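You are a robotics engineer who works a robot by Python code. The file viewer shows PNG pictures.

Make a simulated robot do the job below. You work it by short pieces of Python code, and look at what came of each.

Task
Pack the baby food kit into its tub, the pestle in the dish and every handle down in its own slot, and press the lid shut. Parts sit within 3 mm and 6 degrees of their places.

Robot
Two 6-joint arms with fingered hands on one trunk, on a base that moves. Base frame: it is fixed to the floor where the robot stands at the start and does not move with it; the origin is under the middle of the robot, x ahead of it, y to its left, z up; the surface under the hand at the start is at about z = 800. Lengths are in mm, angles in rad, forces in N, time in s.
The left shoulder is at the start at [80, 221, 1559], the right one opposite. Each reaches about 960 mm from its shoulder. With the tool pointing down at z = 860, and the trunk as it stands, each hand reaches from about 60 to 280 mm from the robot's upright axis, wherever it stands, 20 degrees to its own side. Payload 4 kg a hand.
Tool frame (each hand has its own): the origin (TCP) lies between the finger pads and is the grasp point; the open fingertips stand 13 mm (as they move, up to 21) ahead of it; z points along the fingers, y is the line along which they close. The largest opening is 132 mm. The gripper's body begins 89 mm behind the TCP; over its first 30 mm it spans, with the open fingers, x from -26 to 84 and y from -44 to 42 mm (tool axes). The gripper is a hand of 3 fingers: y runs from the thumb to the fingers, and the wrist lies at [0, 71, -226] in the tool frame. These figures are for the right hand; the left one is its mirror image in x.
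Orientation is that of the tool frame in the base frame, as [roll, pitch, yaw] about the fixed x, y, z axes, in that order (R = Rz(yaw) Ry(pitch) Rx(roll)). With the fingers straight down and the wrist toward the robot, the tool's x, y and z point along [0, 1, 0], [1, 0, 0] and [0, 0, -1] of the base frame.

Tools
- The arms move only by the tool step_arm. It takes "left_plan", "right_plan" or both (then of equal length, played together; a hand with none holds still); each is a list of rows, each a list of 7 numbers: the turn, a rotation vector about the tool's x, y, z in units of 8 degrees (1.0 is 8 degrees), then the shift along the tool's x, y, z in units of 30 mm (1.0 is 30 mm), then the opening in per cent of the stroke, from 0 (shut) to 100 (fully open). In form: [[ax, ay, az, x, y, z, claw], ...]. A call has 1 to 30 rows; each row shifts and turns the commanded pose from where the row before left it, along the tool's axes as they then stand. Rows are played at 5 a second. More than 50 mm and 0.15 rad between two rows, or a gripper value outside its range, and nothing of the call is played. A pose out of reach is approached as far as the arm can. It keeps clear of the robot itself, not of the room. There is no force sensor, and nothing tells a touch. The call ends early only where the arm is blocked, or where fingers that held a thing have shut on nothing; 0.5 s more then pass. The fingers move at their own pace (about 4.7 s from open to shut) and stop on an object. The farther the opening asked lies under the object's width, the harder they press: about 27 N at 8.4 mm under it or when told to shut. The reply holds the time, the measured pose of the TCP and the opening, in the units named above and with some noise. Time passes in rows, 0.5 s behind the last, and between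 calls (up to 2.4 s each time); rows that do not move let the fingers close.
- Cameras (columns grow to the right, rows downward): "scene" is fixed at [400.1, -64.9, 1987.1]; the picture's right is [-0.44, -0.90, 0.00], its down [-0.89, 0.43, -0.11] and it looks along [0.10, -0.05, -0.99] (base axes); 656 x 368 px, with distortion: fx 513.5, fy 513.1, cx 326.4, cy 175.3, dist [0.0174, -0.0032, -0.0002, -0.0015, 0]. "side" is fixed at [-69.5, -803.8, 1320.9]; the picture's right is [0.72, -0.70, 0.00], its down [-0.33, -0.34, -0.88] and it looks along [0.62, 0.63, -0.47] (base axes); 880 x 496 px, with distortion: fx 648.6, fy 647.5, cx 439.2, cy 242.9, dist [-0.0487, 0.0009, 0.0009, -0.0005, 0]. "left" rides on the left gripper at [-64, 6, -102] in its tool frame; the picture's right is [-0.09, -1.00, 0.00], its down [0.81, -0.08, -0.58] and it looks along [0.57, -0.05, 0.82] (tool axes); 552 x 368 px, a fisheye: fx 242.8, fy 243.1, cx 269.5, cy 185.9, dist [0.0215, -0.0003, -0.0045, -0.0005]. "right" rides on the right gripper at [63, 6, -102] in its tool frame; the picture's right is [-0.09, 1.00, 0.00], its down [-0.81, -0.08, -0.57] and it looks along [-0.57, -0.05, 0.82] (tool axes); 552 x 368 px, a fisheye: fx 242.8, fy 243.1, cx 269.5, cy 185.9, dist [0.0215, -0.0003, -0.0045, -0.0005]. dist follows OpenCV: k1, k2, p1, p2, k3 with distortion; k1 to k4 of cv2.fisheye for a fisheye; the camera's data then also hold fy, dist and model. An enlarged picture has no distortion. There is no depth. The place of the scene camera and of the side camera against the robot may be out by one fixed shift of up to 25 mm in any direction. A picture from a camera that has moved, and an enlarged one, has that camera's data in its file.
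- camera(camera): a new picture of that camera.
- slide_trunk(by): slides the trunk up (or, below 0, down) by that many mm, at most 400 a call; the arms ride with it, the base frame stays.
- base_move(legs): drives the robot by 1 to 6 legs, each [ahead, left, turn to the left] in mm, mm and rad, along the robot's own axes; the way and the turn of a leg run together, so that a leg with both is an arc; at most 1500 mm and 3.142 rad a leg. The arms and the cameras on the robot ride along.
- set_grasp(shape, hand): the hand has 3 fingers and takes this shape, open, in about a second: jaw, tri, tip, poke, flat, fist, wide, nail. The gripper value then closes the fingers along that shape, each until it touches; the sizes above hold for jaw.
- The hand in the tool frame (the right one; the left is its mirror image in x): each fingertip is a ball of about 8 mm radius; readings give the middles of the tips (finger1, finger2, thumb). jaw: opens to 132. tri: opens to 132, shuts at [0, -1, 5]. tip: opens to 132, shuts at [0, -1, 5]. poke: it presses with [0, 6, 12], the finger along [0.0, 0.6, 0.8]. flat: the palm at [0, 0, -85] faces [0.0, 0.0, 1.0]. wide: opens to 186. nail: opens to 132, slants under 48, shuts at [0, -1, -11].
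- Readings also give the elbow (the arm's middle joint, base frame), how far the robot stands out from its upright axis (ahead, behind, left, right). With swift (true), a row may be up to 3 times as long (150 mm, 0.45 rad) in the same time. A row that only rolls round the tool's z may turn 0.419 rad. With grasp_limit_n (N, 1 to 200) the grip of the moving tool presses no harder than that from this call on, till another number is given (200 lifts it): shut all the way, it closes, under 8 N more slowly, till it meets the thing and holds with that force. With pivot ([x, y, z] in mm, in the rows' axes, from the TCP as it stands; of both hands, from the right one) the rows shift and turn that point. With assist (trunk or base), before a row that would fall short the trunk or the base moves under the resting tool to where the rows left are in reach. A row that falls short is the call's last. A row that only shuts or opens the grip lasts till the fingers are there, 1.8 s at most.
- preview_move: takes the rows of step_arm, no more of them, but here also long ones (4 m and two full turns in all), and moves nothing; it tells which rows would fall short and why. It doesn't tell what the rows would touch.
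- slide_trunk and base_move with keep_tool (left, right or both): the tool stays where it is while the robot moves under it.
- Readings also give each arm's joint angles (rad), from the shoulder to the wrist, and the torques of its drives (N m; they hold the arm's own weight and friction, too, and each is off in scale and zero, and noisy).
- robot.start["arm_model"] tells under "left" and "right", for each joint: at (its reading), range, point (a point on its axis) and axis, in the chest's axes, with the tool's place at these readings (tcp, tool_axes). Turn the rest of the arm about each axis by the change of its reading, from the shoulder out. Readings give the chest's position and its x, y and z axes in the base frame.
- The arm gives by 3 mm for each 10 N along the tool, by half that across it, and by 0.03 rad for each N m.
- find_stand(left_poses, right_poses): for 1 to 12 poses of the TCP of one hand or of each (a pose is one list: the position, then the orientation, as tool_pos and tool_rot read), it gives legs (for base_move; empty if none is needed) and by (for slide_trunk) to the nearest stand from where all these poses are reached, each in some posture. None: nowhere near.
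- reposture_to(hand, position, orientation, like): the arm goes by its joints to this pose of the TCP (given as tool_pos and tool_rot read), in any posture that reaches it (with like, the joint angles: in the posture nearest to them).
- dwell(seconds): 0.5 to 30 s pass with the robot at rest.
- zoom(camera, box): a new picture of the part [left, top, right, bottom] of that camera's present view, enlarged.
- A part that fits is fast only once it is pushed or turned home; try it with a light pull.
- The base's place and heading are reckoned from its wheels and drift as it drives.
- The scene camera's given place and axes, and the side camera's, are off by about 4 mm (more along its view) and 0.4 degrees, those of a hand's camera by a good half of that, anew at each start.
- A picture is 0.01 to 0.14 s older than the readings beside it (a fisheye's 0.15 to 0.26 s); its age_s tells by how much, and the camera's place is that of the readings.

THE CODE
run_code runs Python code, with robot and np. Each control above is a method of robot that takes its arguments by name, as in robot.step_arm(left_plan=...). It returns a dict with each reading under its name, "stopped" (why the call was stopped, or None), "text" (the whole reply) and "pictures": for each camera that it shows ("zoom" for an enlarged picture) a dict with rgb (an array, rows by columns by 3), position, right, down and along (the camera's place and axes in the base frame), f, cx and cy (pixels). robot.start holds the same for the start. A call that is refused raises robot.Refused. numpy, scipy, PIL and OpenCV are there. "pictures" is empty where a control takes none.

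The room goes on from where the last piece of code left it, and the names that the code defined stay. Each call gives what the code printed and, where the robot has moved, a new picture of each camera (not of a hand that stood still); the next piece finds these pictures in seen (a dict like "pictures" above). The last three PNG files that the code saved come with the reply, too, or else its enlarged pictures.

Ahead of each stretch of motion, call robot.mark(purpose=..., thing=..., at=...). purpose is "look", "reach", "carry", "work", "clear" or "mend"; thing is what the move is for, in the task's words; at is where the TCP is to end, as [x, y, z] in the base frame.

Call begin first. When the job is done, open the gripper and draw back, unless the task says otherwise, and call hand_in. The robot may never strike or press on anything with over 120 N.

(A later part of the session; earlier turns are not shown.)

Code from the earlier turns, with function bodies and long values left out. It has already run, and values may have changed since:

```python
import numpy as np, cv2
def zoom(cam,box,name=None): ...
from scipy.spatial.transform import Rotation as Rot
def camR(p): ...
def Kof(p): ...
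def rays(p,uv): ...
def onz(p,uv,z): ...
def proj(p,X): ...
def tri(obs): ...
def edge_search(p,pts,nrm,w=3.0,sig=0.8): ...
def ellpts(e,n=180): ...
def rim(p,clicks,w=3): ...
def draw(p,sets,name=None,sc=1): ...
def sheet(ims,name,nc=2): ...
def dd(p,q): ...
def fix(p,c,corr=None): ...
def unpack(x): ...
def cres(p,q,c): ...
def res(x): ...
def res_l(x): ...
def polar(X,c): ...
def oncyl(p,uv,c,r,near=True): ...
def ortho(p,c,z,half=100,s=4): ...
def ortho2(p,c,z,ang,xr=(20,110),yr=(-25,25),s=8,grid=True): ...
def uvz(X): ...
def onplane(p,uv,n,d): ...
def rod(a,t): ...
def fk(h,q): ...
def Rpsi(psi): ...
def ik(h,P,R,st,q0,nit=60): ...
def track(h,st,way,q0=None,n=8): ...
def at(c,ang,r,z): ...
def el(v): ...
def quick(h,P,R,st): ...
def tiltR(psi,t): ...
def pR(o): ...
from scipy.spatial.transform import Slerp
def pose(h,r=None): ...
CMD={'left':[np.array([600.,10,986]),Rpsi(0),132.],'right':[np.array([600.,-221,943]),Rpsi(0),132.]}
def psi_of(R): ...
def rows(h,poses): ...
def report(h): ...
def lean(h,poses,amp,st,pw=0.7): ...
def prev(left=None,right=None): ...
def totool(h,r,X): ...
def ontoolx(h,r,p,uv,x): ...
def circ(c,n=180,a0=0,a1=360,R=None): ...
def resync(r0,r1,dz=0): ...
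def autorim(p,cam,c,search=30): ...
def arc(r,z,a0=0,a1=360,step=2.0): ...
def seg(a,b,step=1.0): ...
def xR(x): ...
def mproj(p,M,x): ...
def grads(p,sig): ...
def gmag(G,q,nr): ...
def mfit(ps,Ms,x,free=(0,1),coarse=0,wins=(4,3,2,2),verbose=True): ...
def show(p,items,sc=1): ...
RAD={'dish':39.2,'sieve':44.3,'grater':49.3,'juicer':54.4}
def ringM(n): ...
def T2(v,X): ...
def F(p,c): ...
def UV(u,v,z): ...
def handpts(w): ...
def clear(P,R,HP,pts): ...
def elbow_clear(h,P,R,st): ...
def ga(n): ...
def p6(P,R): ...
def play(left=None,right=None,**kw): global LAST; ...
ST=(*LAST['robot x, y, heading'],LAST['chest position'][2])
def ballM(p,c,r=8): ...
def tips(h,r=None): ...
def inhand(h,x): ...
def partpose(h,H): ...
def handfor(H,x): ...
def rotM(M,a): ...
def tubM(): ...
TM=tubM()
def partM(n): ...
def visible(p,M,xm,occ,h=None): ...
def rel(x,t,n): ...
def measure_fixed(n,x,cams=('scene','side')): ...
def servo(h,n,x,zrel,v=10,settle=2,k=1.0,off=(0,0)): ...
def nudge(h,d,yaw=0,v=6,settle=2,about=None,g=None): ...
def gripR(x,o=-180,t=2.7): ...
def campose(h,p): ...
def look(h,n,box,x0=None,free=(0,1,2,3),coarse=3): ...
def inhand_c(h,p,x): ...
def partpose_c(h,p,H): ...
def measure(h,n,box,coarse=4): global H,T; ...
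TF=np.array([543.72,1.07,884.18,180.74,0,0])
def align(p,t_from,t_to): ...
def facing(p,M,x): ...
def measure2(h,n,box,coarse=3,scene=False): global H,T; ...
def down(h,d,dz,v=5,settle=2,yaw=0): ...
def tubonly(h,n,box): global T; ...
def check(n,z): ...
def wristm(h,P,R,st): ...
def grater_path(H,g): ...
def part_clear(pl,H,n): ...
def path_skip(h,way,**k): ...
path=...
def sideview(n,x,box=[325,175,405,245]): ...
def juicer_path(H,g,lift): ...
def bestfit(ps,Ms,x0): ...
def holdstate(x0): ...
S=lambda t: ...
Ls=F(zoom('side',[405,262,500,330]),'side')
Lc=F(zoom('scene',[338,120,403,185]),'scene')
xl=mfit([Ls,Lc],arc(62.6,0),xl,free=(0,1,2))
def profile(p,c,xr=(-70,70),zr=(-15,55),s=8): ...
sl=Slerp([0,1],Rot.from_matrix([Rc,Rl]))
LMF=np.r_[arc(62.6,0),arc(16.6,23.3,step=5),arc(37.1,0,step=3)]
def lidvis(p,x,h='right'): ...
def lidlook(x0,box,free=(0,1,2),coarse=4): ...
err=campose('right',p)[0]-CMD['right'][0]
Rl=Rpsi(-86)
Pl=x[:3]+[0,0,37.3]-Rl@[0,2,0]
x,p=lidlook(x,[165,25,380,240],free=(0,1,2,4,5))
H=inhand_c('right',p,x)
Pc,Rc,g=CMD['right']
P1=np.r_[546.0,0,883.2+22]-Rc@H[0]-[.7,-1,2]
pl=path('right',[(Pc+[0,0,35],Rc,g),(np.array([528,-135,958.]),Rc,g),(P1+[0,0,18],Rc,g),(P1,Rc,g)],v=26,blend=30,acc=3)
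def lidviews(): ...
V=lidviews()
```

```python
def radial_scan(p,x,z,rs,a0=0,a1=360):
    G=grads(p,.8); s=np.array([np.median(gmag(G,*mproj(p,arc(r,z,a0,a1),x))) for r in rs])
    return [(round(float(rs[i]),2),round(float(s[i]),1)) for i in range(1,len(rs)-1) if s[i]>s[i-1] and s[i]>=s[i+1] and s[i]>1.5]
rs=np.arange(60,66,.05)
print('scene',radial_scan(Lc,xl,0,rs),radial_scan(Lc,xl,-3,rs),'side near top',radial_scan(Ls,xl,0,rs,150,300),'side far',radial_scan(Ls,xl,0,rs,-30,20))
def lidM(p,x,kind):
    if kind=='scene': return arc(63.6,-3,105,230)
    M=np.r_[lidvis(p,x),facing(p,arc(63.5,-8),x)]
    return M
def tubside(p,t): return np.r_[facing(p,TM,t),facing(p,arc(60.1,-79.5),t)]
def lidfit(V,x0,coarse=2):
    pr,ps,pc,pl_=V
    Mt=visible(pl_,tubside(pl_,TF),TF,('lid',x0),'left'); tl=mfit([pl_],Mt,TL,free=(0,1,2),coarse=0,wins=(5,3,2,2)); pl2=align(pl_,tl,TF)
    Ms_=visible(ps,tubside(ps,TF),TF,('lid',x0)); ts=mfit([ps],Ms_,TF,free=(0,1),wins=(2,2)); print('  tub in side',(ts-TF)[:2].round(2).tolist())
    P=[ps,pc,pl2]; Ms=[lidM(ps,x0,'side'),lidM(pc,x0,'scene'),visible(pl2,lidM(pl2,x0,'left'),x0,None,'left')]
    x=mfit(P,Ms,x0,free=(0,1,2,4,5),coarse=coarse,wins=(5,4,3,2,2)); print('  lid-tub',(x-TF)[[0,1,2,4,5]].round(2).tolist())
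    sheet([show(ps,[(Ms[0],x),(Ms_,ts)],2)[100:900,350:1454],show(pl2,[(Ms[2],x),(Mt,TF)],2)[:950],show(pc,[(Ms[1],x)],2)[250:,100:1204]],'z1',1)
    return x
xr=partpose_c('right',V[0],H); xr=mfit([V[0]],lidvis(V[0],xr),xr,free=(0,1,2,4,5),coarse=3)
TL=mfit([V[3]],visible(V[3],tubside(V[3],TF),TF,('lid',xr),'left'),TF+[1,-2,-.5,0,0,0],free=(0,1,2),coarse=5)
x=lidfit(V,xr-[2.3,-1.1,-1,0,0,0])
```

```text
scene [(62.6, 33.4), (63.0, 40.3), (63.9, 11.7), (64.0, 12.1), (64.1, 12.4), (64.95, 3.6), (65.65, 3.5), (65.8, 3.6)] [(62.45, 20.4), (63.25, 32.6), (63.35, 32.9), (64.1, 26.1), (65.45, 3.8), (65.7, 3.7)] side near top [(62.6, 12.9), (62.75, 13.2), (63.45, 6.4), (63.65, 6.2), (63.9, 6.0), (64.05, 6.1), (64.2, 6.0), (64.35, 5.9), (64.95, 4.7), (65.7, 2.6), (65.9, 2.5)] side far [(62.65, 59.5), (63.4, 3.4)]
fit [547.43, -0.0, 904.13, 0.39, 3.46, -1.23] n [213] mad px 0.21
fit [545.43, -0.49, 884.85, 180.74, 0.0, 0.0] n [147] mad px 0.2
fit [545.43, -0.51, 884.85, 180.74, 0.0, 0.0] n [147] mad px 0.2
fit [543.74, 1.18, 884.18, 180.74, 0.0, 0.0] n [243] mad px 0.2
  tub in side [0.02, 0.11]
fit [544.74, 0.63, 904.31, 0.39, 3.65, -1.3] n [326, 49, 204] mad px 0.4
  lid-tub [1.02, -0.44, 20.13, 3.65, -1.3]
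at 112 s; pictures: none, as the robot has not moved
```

```python
def lidM(p,x,kind):
    if kind=='scene': return arc(62.7,0,105,230)
    return np.r_[lidvis(p,x),facing(p,arc(63.5,-8),x)]
def lidfit(V,x0,coarse=2):
    pr,ps,pc,pl_=V
    Mt=visible(pl_,tubside(pl_,TF),TF,('lid',x0),'left'); tl=mfit([pl_],Mt,TL,free=(0,1,2),coarse=0,wins=(5,3,2,2)); pl2=align(pl_,tl,TF)
    Ms_=visible(ps,tubside(ps,TF),TF,('lid',x0)); ts=mfit([ps],Ms_,TF,free=(0,1),wins=(2,2)); print('  tub in side',(ts-TF)[:2].round(2).tolist())
    P=[ps,pc,pl2]; Ms=[lidM(ps,x0,'side'),lidM(pc,x0,'scene'),visible(pl2,lidM(pl2,x0,'left'),x0,None,'left')]
    x=mfit(P,Ms,x0,free=(0,1,2,4,5),coarse=coarse,wins=(5,4,3,2,2)); print('  lid-tub',(x-TF)[[0,1,2,4,5]].round(2).tolist())
    y=mfit(P[:2],Ms[:2],x,free=(0,1,2,4,5),wins=(4,3,2,2),verbose=False); print('  fixed only',(y-TF)[[0,1,2,4,5]].round(2).tolist())
    sheet([show(ps,[(Ms[0],x),(Ms_,ts)],2)[100:900,350:1454],show(pc,[(Ms[1],x)],2)[250:,100:1204]],'z1',1); sheet([show(pl2,[(Ms[2],x),(Mt,TF)],2)[:950,:850]],'z2',1)
    return x
def lidservo(x,z,k=.8,kr=1.0,v=4):
    Pc,Rc,g=CMD['right']; c=Pc+Rc@[0,0,39]; dR=Rot.from_rotvec(-kr*np.radians([x[4],x[5],0])).as_matrix(); d=np.r_[k*(TF[:2]-x[:2]),TF[2]+z-x[2]]
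    pl=path('right',[(c+d+dR@(Pc-c),dR@Rc,g)],v=v,w=.03,acc=2); return pl+[pl[-1]]*2
play(right=lidservo(x,11.5))
V=lidviews(); x=lidfit(V,np.r_[TF[:2],TF[2]+11.5,0,0,0])
xr=mfit([V[0]],lidvis(V[0],xr),x+[2.3,-1.1,-.5,0,0,0],free=(0,1,2,4,5),coarse=3)
```

```text
right pos [545.2   1.2 933.8] psi -86.06 dP [ 1.1 -2.   0.8] dR [0.02, 0.12, -0.11] w 15.3 [[11.9, 13.6, 4.8], [-11.3, 12.7, 5.1], [-0.1, -16.9, 3.0]] 
  q [-0.756, 0.049, 0.0, 1.728, 0.592, -1.534, 2.021] tq [-0.44, 10.44, 1.59, 5.15, 0.56, -0.02, 0.02]
fit [546.61, 0.46, 886.23, 180.74, 0.0, 0.0] n [70] mad px 0.22
fit [543.71, 1.94, 884.18, 180.74, 0.0, 0.0] n [82] mad px 0.56
  tub in side [-0.01, 0.87]
fit [542.97, 1.99, 894.13, 0.0, -0.1, 0.04] n [324, 51, 141] mad px 0.4
  lid-tub [-0.75, 0.92, 9.95, -0.1, 0.04]
  fixed only [-1.13, 0.34, 10.27, -0.15, 0.02]
fit [546.72, 0.37, 894.16, 0.0, -0.3, 0.06] n [210] mad px 0.21
at 113 s; pictures: scene, right, side, z1.png, z2.png
```

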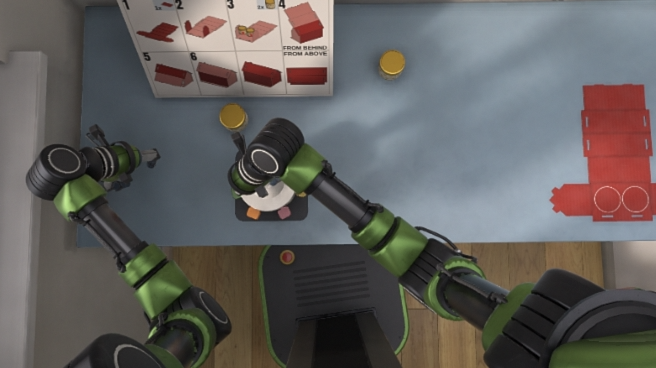

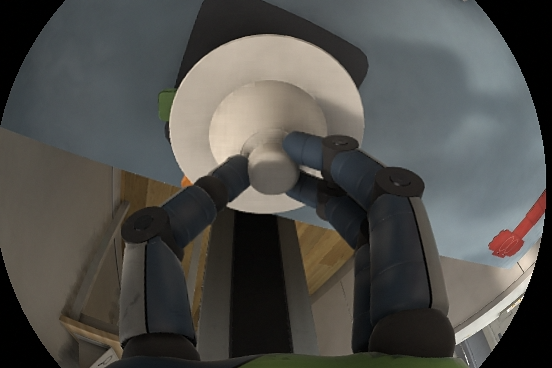

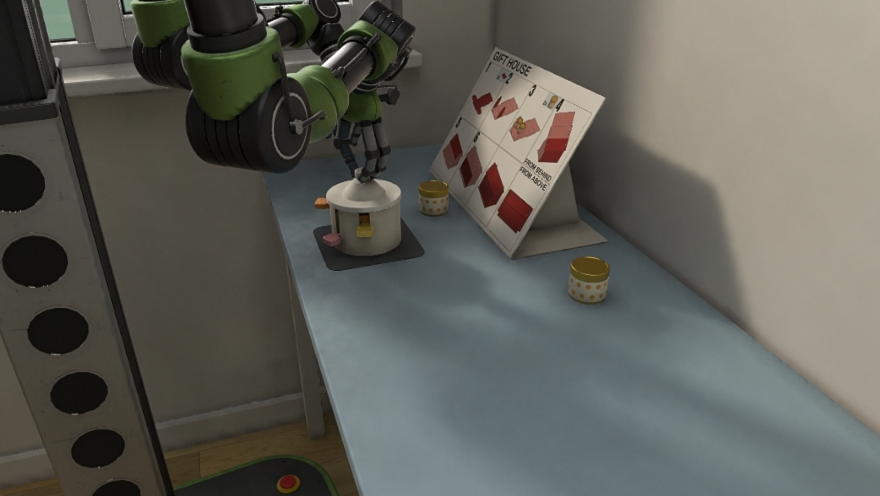

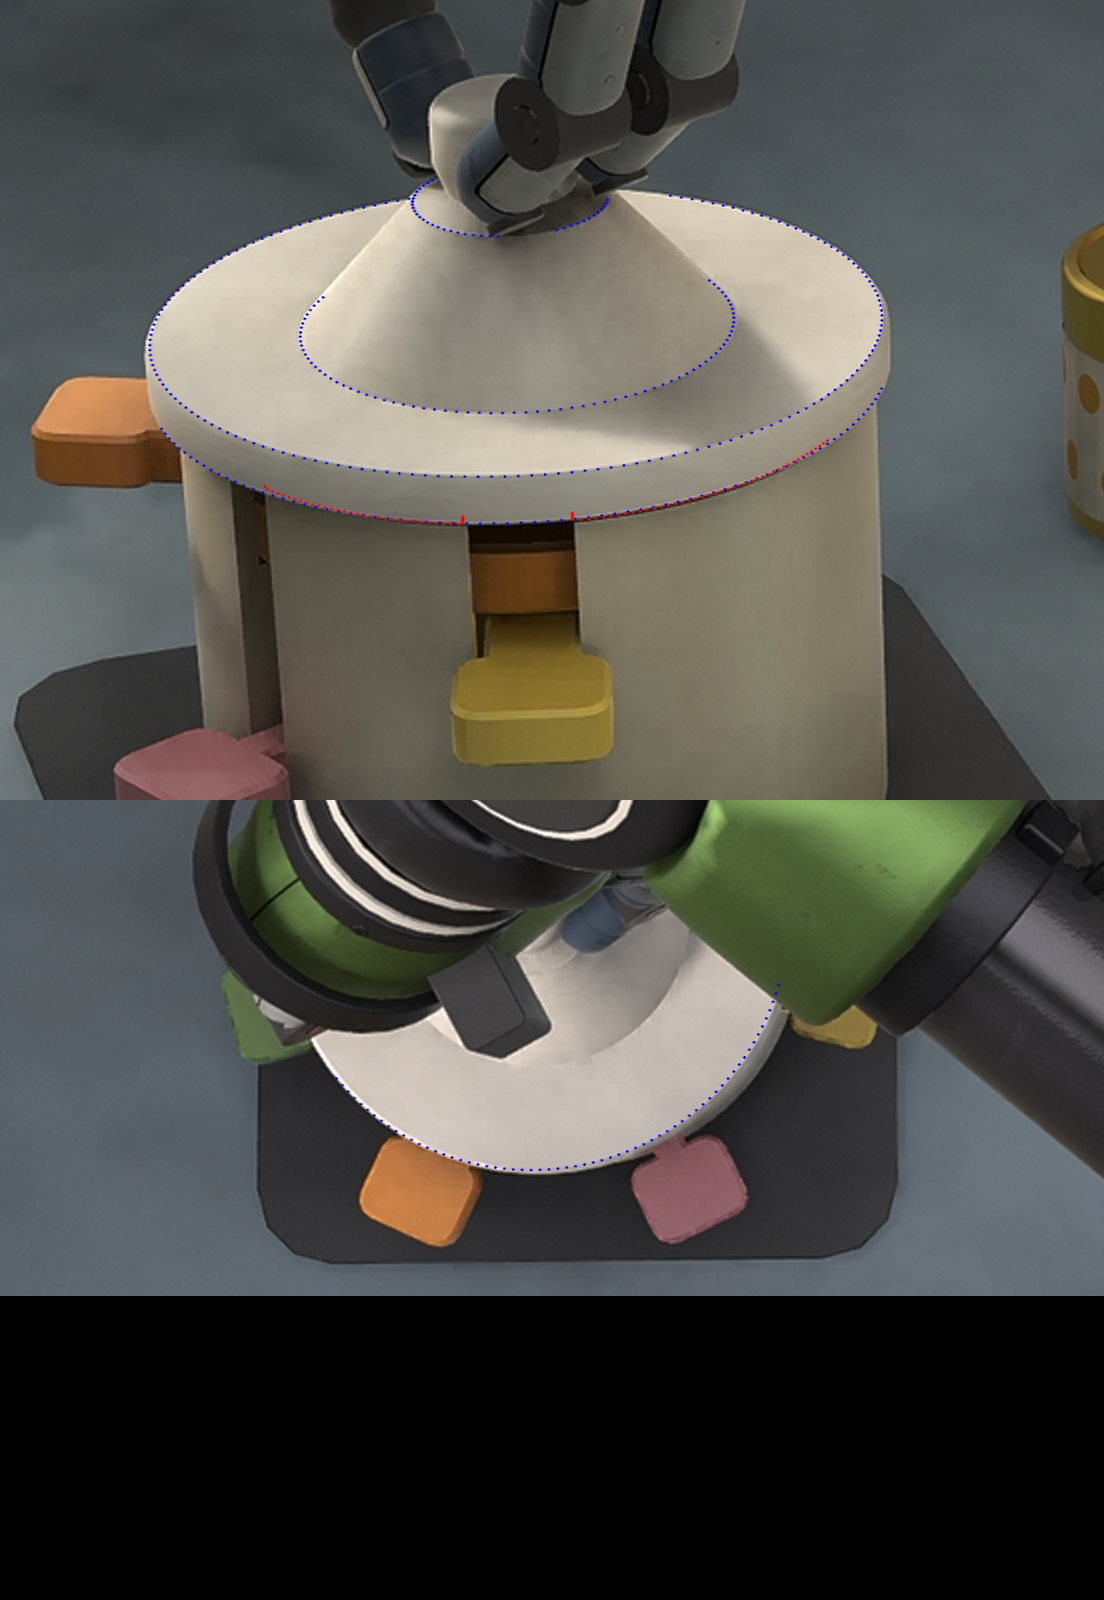

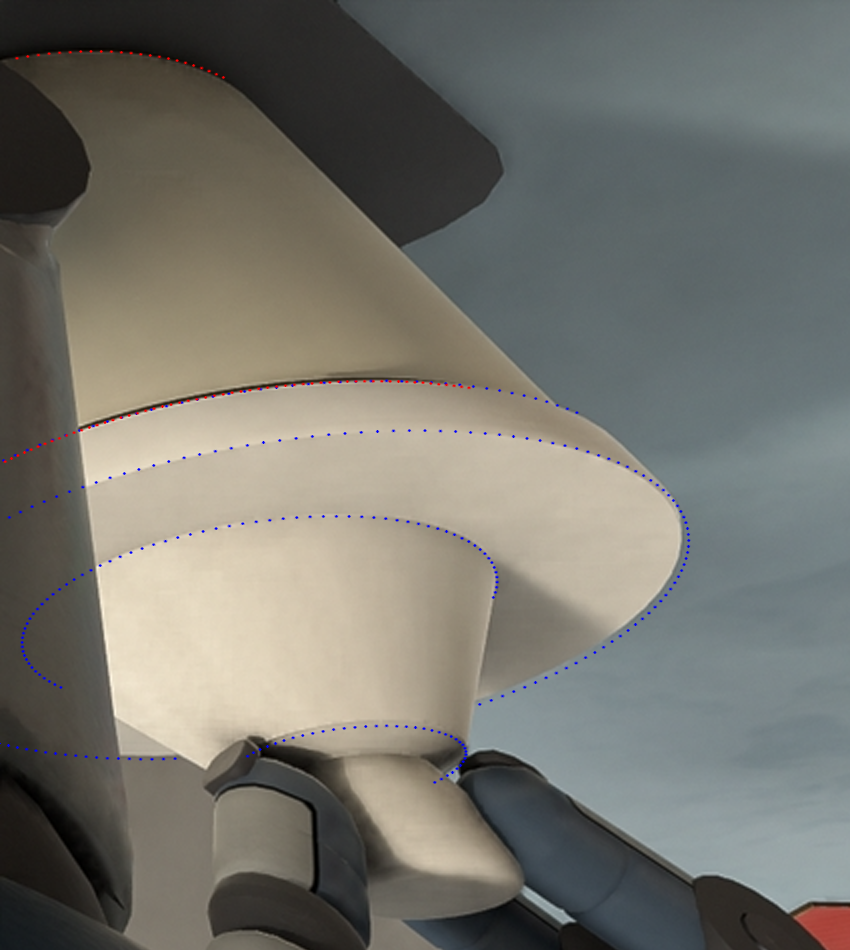

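```python
def lidfixed(x0,coarse=1.5):
    ps=F(zoom('side',[310,160,420,260]),'side'); pc=F(zoom('scene',[232,155,308,225]),'scene')
    Ms=[lidM(ps,x0,'side'),np.r_[arc(62.65,0,100,235,1),arc(37.1,0,130,260,2)]]
    x=mfit([ps,pc],Ms,x0,free=(0,1,2,4,5),coarse=coarse,wins=(6,4,3,2,2,1.5)); print('  lid-tub',(x-TF)[[0,1,2,4,5]].round(2).tolist())
    B=facing(ps,arc(60.1,-79.5),TF); tb=mfit([ps],B,TF,free=(0,2),wins=(6,3,2),verbose=False); print('  tub base',(tb-TF)[[0,2]].round(2).tolist())
    sheet([show(ps,[(Ms[0],x),(B,TF)],2)[:,350:1454],show(pc,[(Ms[1],x)],2)[150:,100:1204]],'z1',1); return x
x=lidfixed(x)
d=TF[:2]-x[:2]
play(right=nudge('right',[d[0]*.7,d[1]*.7,-1.0]))
x=lidfixed(x+[d[0],d[1],-1,0,0,0])
```

```text
fit [542.5, 1.53, 894.4, 0.0, -0.1, 0.05] n [327, 143] mad px 0.31
  lid-tub [-1.22, 0.46, 10.22, -0.1, 0.05]
  tub base [0.0, -0.53]
right pos [546.9   0.6 933.6] psi -86.06 dP [ 2.  -2.3  1.6] dR [0.02, 0.12, -0.11] w 15.3 [[11.9, 13.2, 3.0], [-11.3, 12.7, 5.1], [-0.1, -16.9, 3.0]] 
  q [-0.752, 0.051, 0.0, 1.723, 0.593, -1.534, 2.018] tq [0.32, 9.53, 1.98, 5.21, 0.58, 0.05, -0.09]
fit [544.19, 0.74, 893.81, 0.0, -0.1, 0.01] n [332, 148] mad px 0.31
  lid-tub [0.47, -0.33, 9.63, -0.1, 0.01]
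  tub base [0.01, -0.53]
at 114 s; pictures: scene, side, z1.png
```

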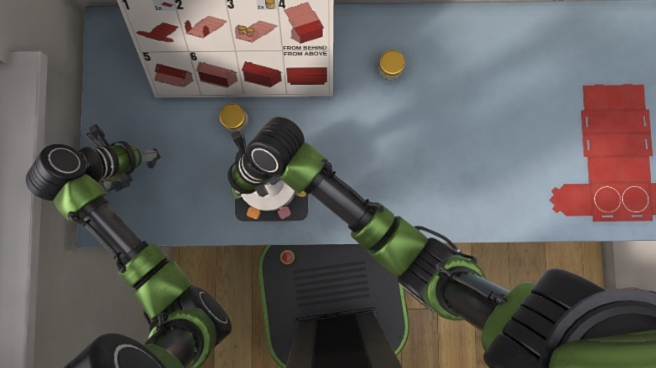

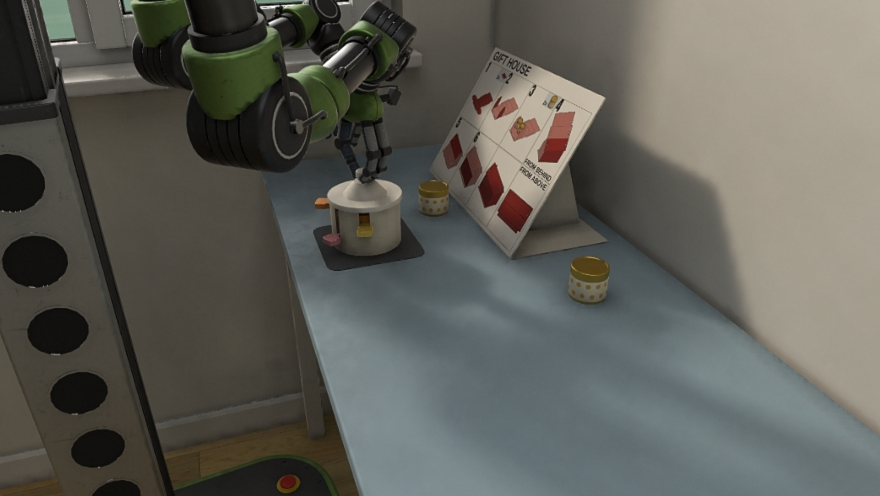

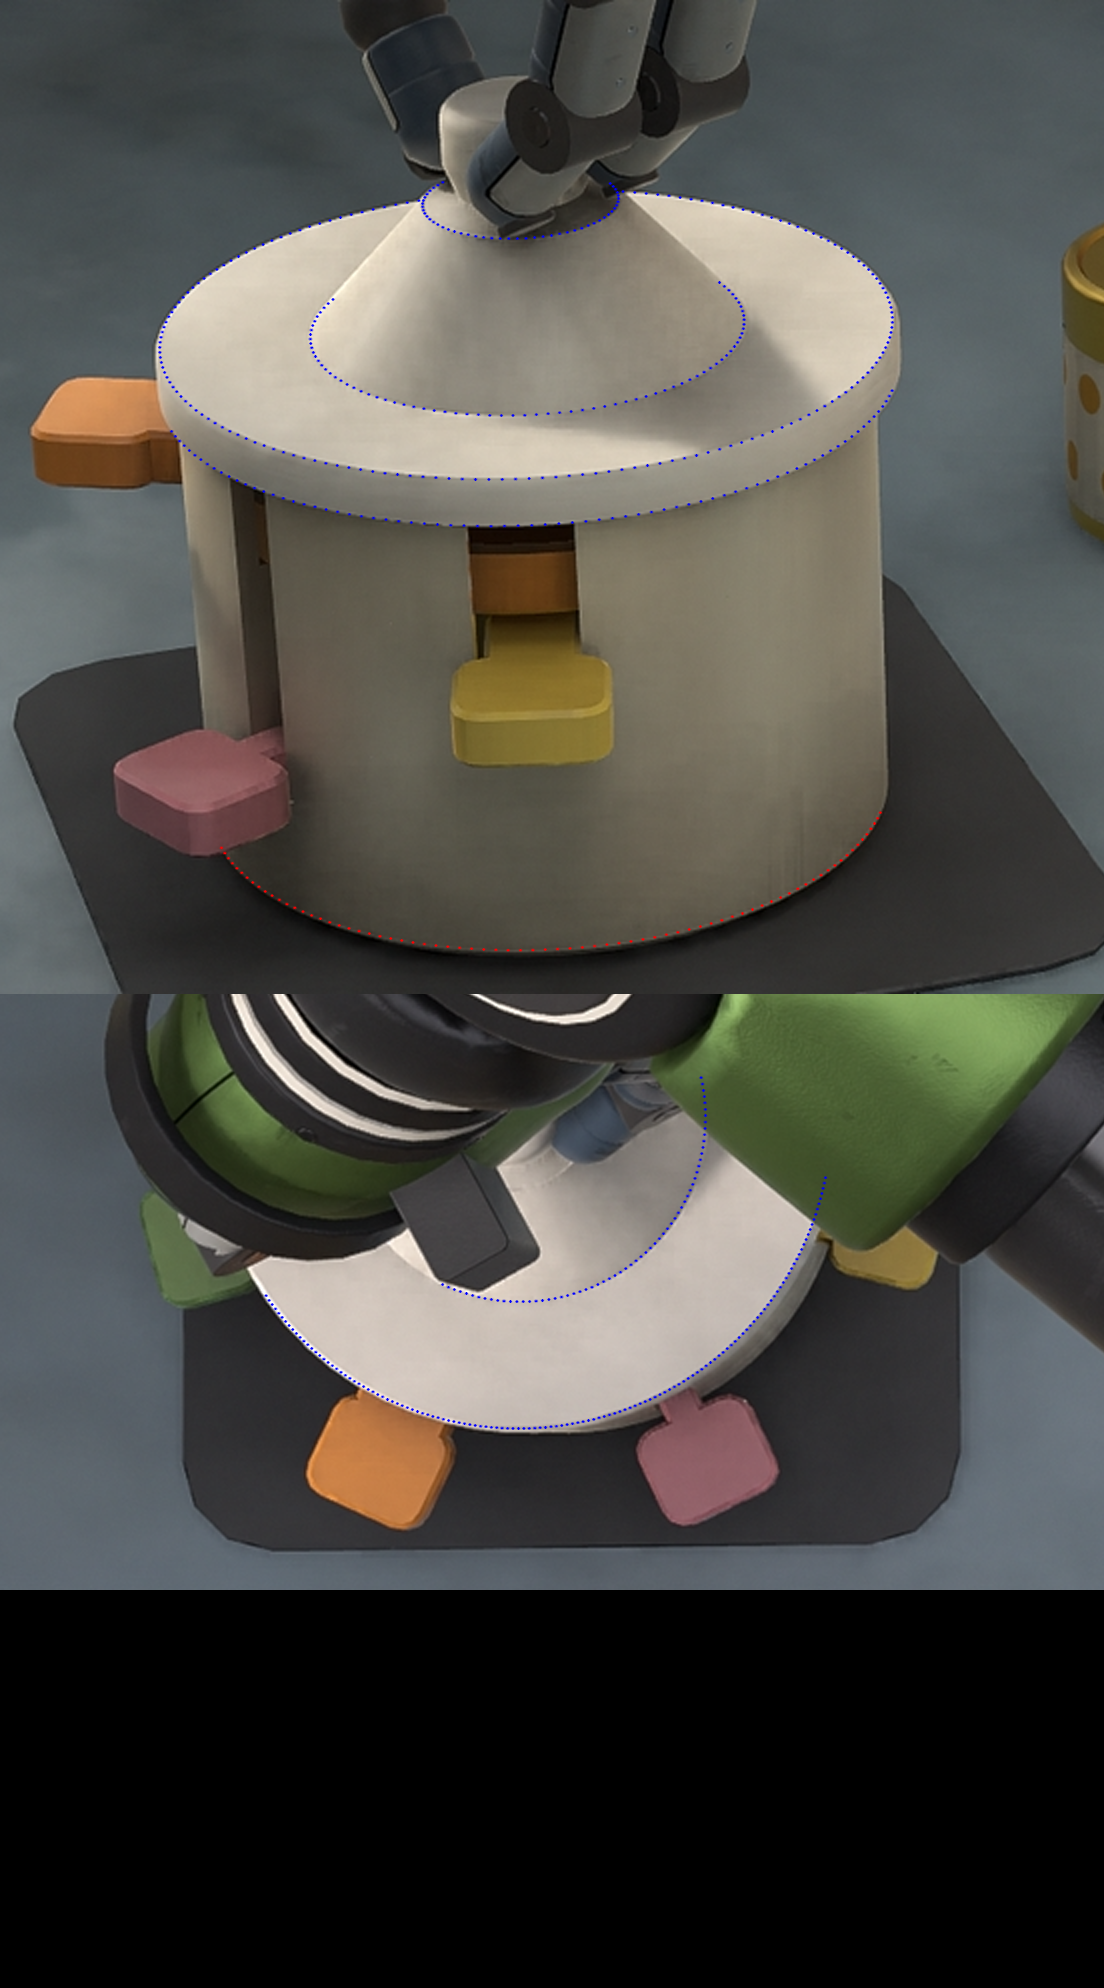

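```python
robot.mark(purpose='work',thing='lid',at=(CMD['right'][0]-[0,0,8]).tolist())
play(right=down('right',[-0.4,0.25],-7.5,v=3))
def lidscan(zs):
    ps=F(zoom('side',[310,160,420,260]),'side'); G=grads(ps,1.2); sc=[]
    for z in zs:
        y=np.r_[TF[:2],TF[2]+z,0,0,0]; sc.append(np.tanh(gmag(G,*mproj(ps,lidM(ps,y,'side'),y))/6).sum())
    return np.r_[TF[:2],TF[2]+zs[int(np.argmax(sc))],0,0,0]
x=lidfixed(lidscan(np.arange(0,11,.25)))
```

```text
right pos [546.7   1.6 927.3] psi -86.06 dP [ 2.2 -1.5  2.8] dR [0.02, 0.12, -0.11] w 16.2 [[11.9, 13.2, 3.0], [-11.3, 12.7, 5.1], [-0.1, -16.9, 3.0]] 
  q [-0.754, 0.051, 0.0, 1.705, 0.593, -1.518, 2.009] tq [-0.19, 7.49, 0.58, 4.8, 0.37, 0.13, -0.1]
fit [544.04, 1.72, 888.31, 0.0, 0.12, -0.12] n [328, 143] mad px 0.31
  lid-tub [0.32, 0.65, 4.13, 0.12, -0.12]
  tub base [-0.01, -0.53]
at 115 s; pictures: scene, right, side, z1.png
```

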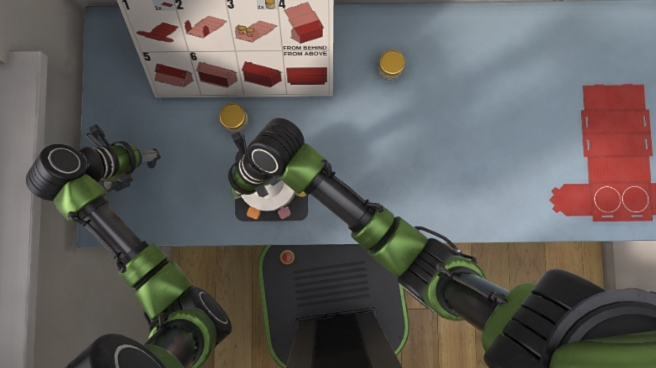

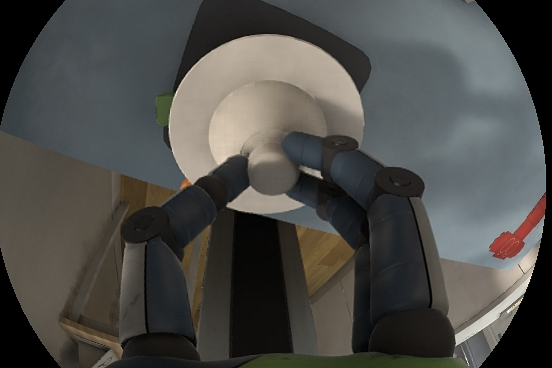

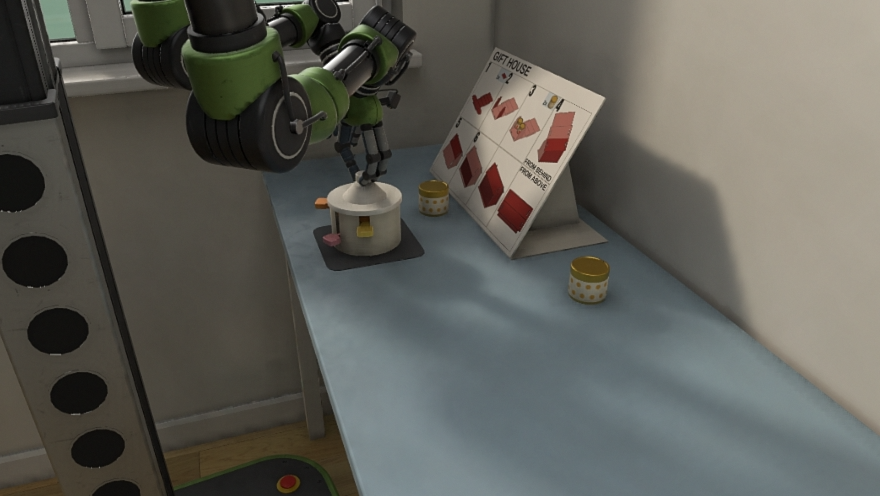

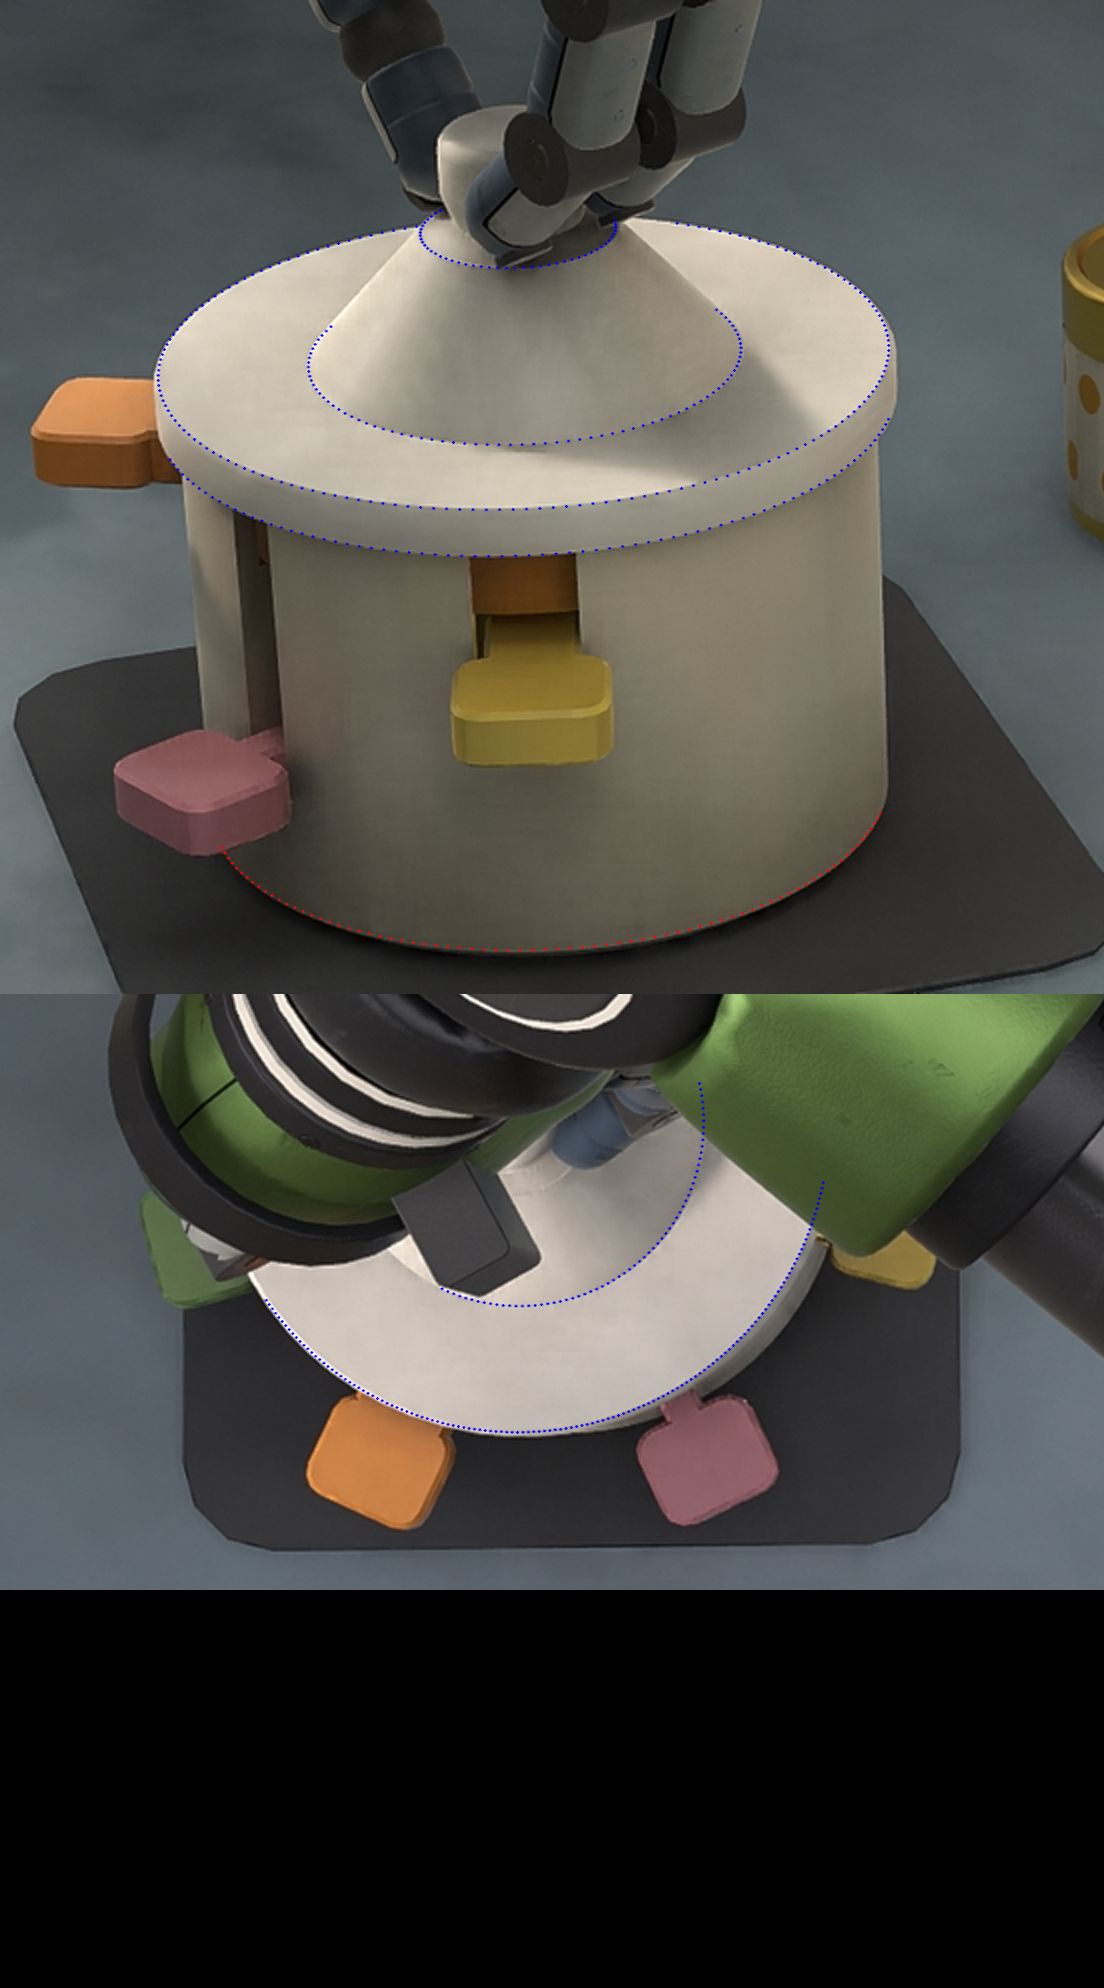

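```python
Z0=CMD['right'][0][2]+2.0
robot.mark(purpose='work',thing='lid',at=(CMD['right'][0]-[0,0,2]).tolist())
play(right=nudge('right',[-0.2,-0.3,-11],v=3,settle=3))
x=lidfixed(lidscan(np.arange(0,11,.25)))
```

```text
right pos [545.6   2.5 924.1] psi -86.01 dP [ 1.3 -0.3 10.6] dR [-0.19, -0.18, -0.05] w 18.1 [[12.2, 14.1, 4.3], [-11.9, 12.6, 3.8], [-0.9, -16.1, 3.5]] 
  q [-0.757, 0.054, 0.0, 1.695, 0.588, -1.51, 2.005] tq [-0.75, 1.0, 2.34, -2.12, -0.4, 0.81, -0.58]
fit [543.68, 1.61, 887.07, 0.0, 0.17, -0.07] n [314, 142] mad px 0.33
  lid-tub [-0.04, 0.54, 2.89, 0.17, -0.07]
  tub base [0.02, -0.52]
at 117 s; pictures: scene, side, z1.png
```

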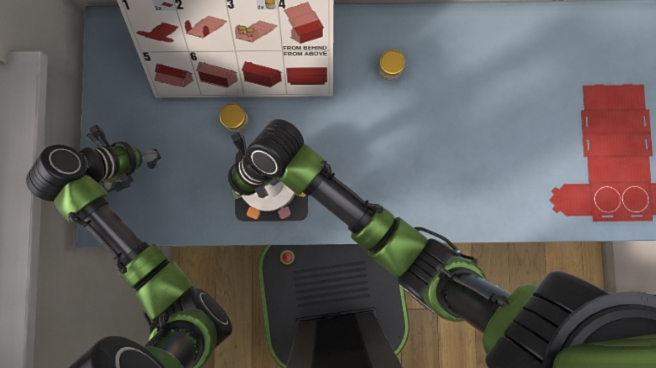

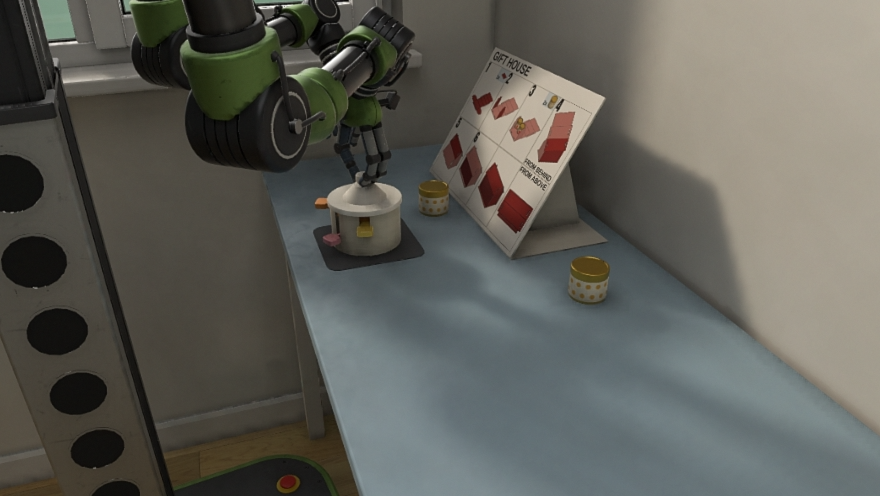

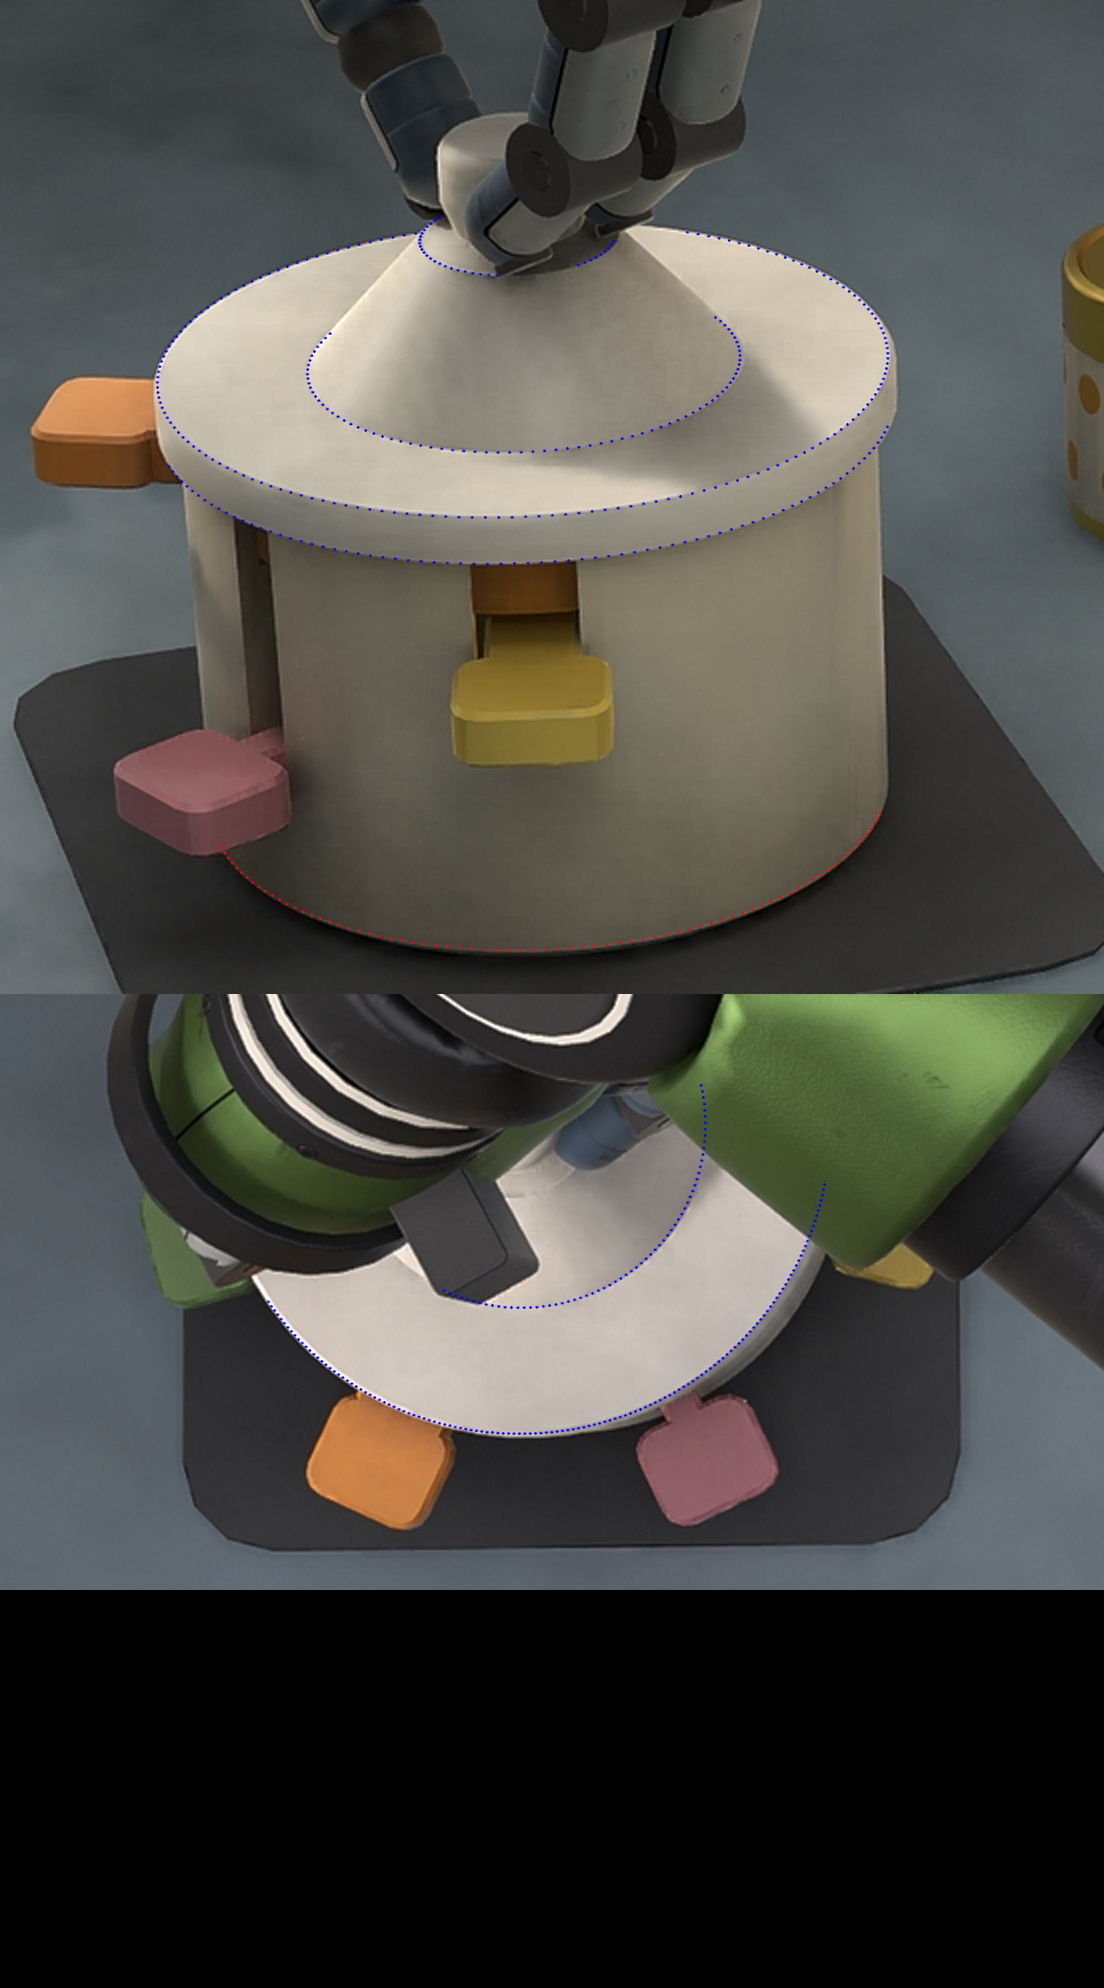

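```python
print(CMD['right'][0],Z0)
robot.mark(purpose='work',thing='lid',at=[CMD['right'][0][0],CMD['right'][0][1],927.0])
play(right=nudge('right',[0,0,927.0-CMD['right'][0][2]],v=4,settle=2))
x=lidfixed(lidscan(np.arange(0,11,.25)))
```

```text
[544.3   2.8 913.5] 926.4758729628974
right pos [544.2   0.3 927.2] psi -86.0 dP [-0.1 -2.5  0.2] dR [-0.09, 0.05, -0.05] w 17.5 [[12.2, 14.1, 4.3], [-11.5, 13.3, 5.3], [-0.9, -16.1, 3.5]] 
  q [-0.754, 0.047, 0.0, 1.71, 0.592, -1.518, 2.009] tq [-0.56, 10.83, 1.17, 7.86, 0.65, 0.02, 0.08]
fit [543.65, 0.35, 887.89, 0.0, 0.81, -0.19] n [331, 142] mad px 0.31
  lid-tub [-0.07, -0.72, 3.71, 0.81, -0.19]
  tub base [0.48, -0.49]
at 118 s; pictures: scene, side, z1.png
```

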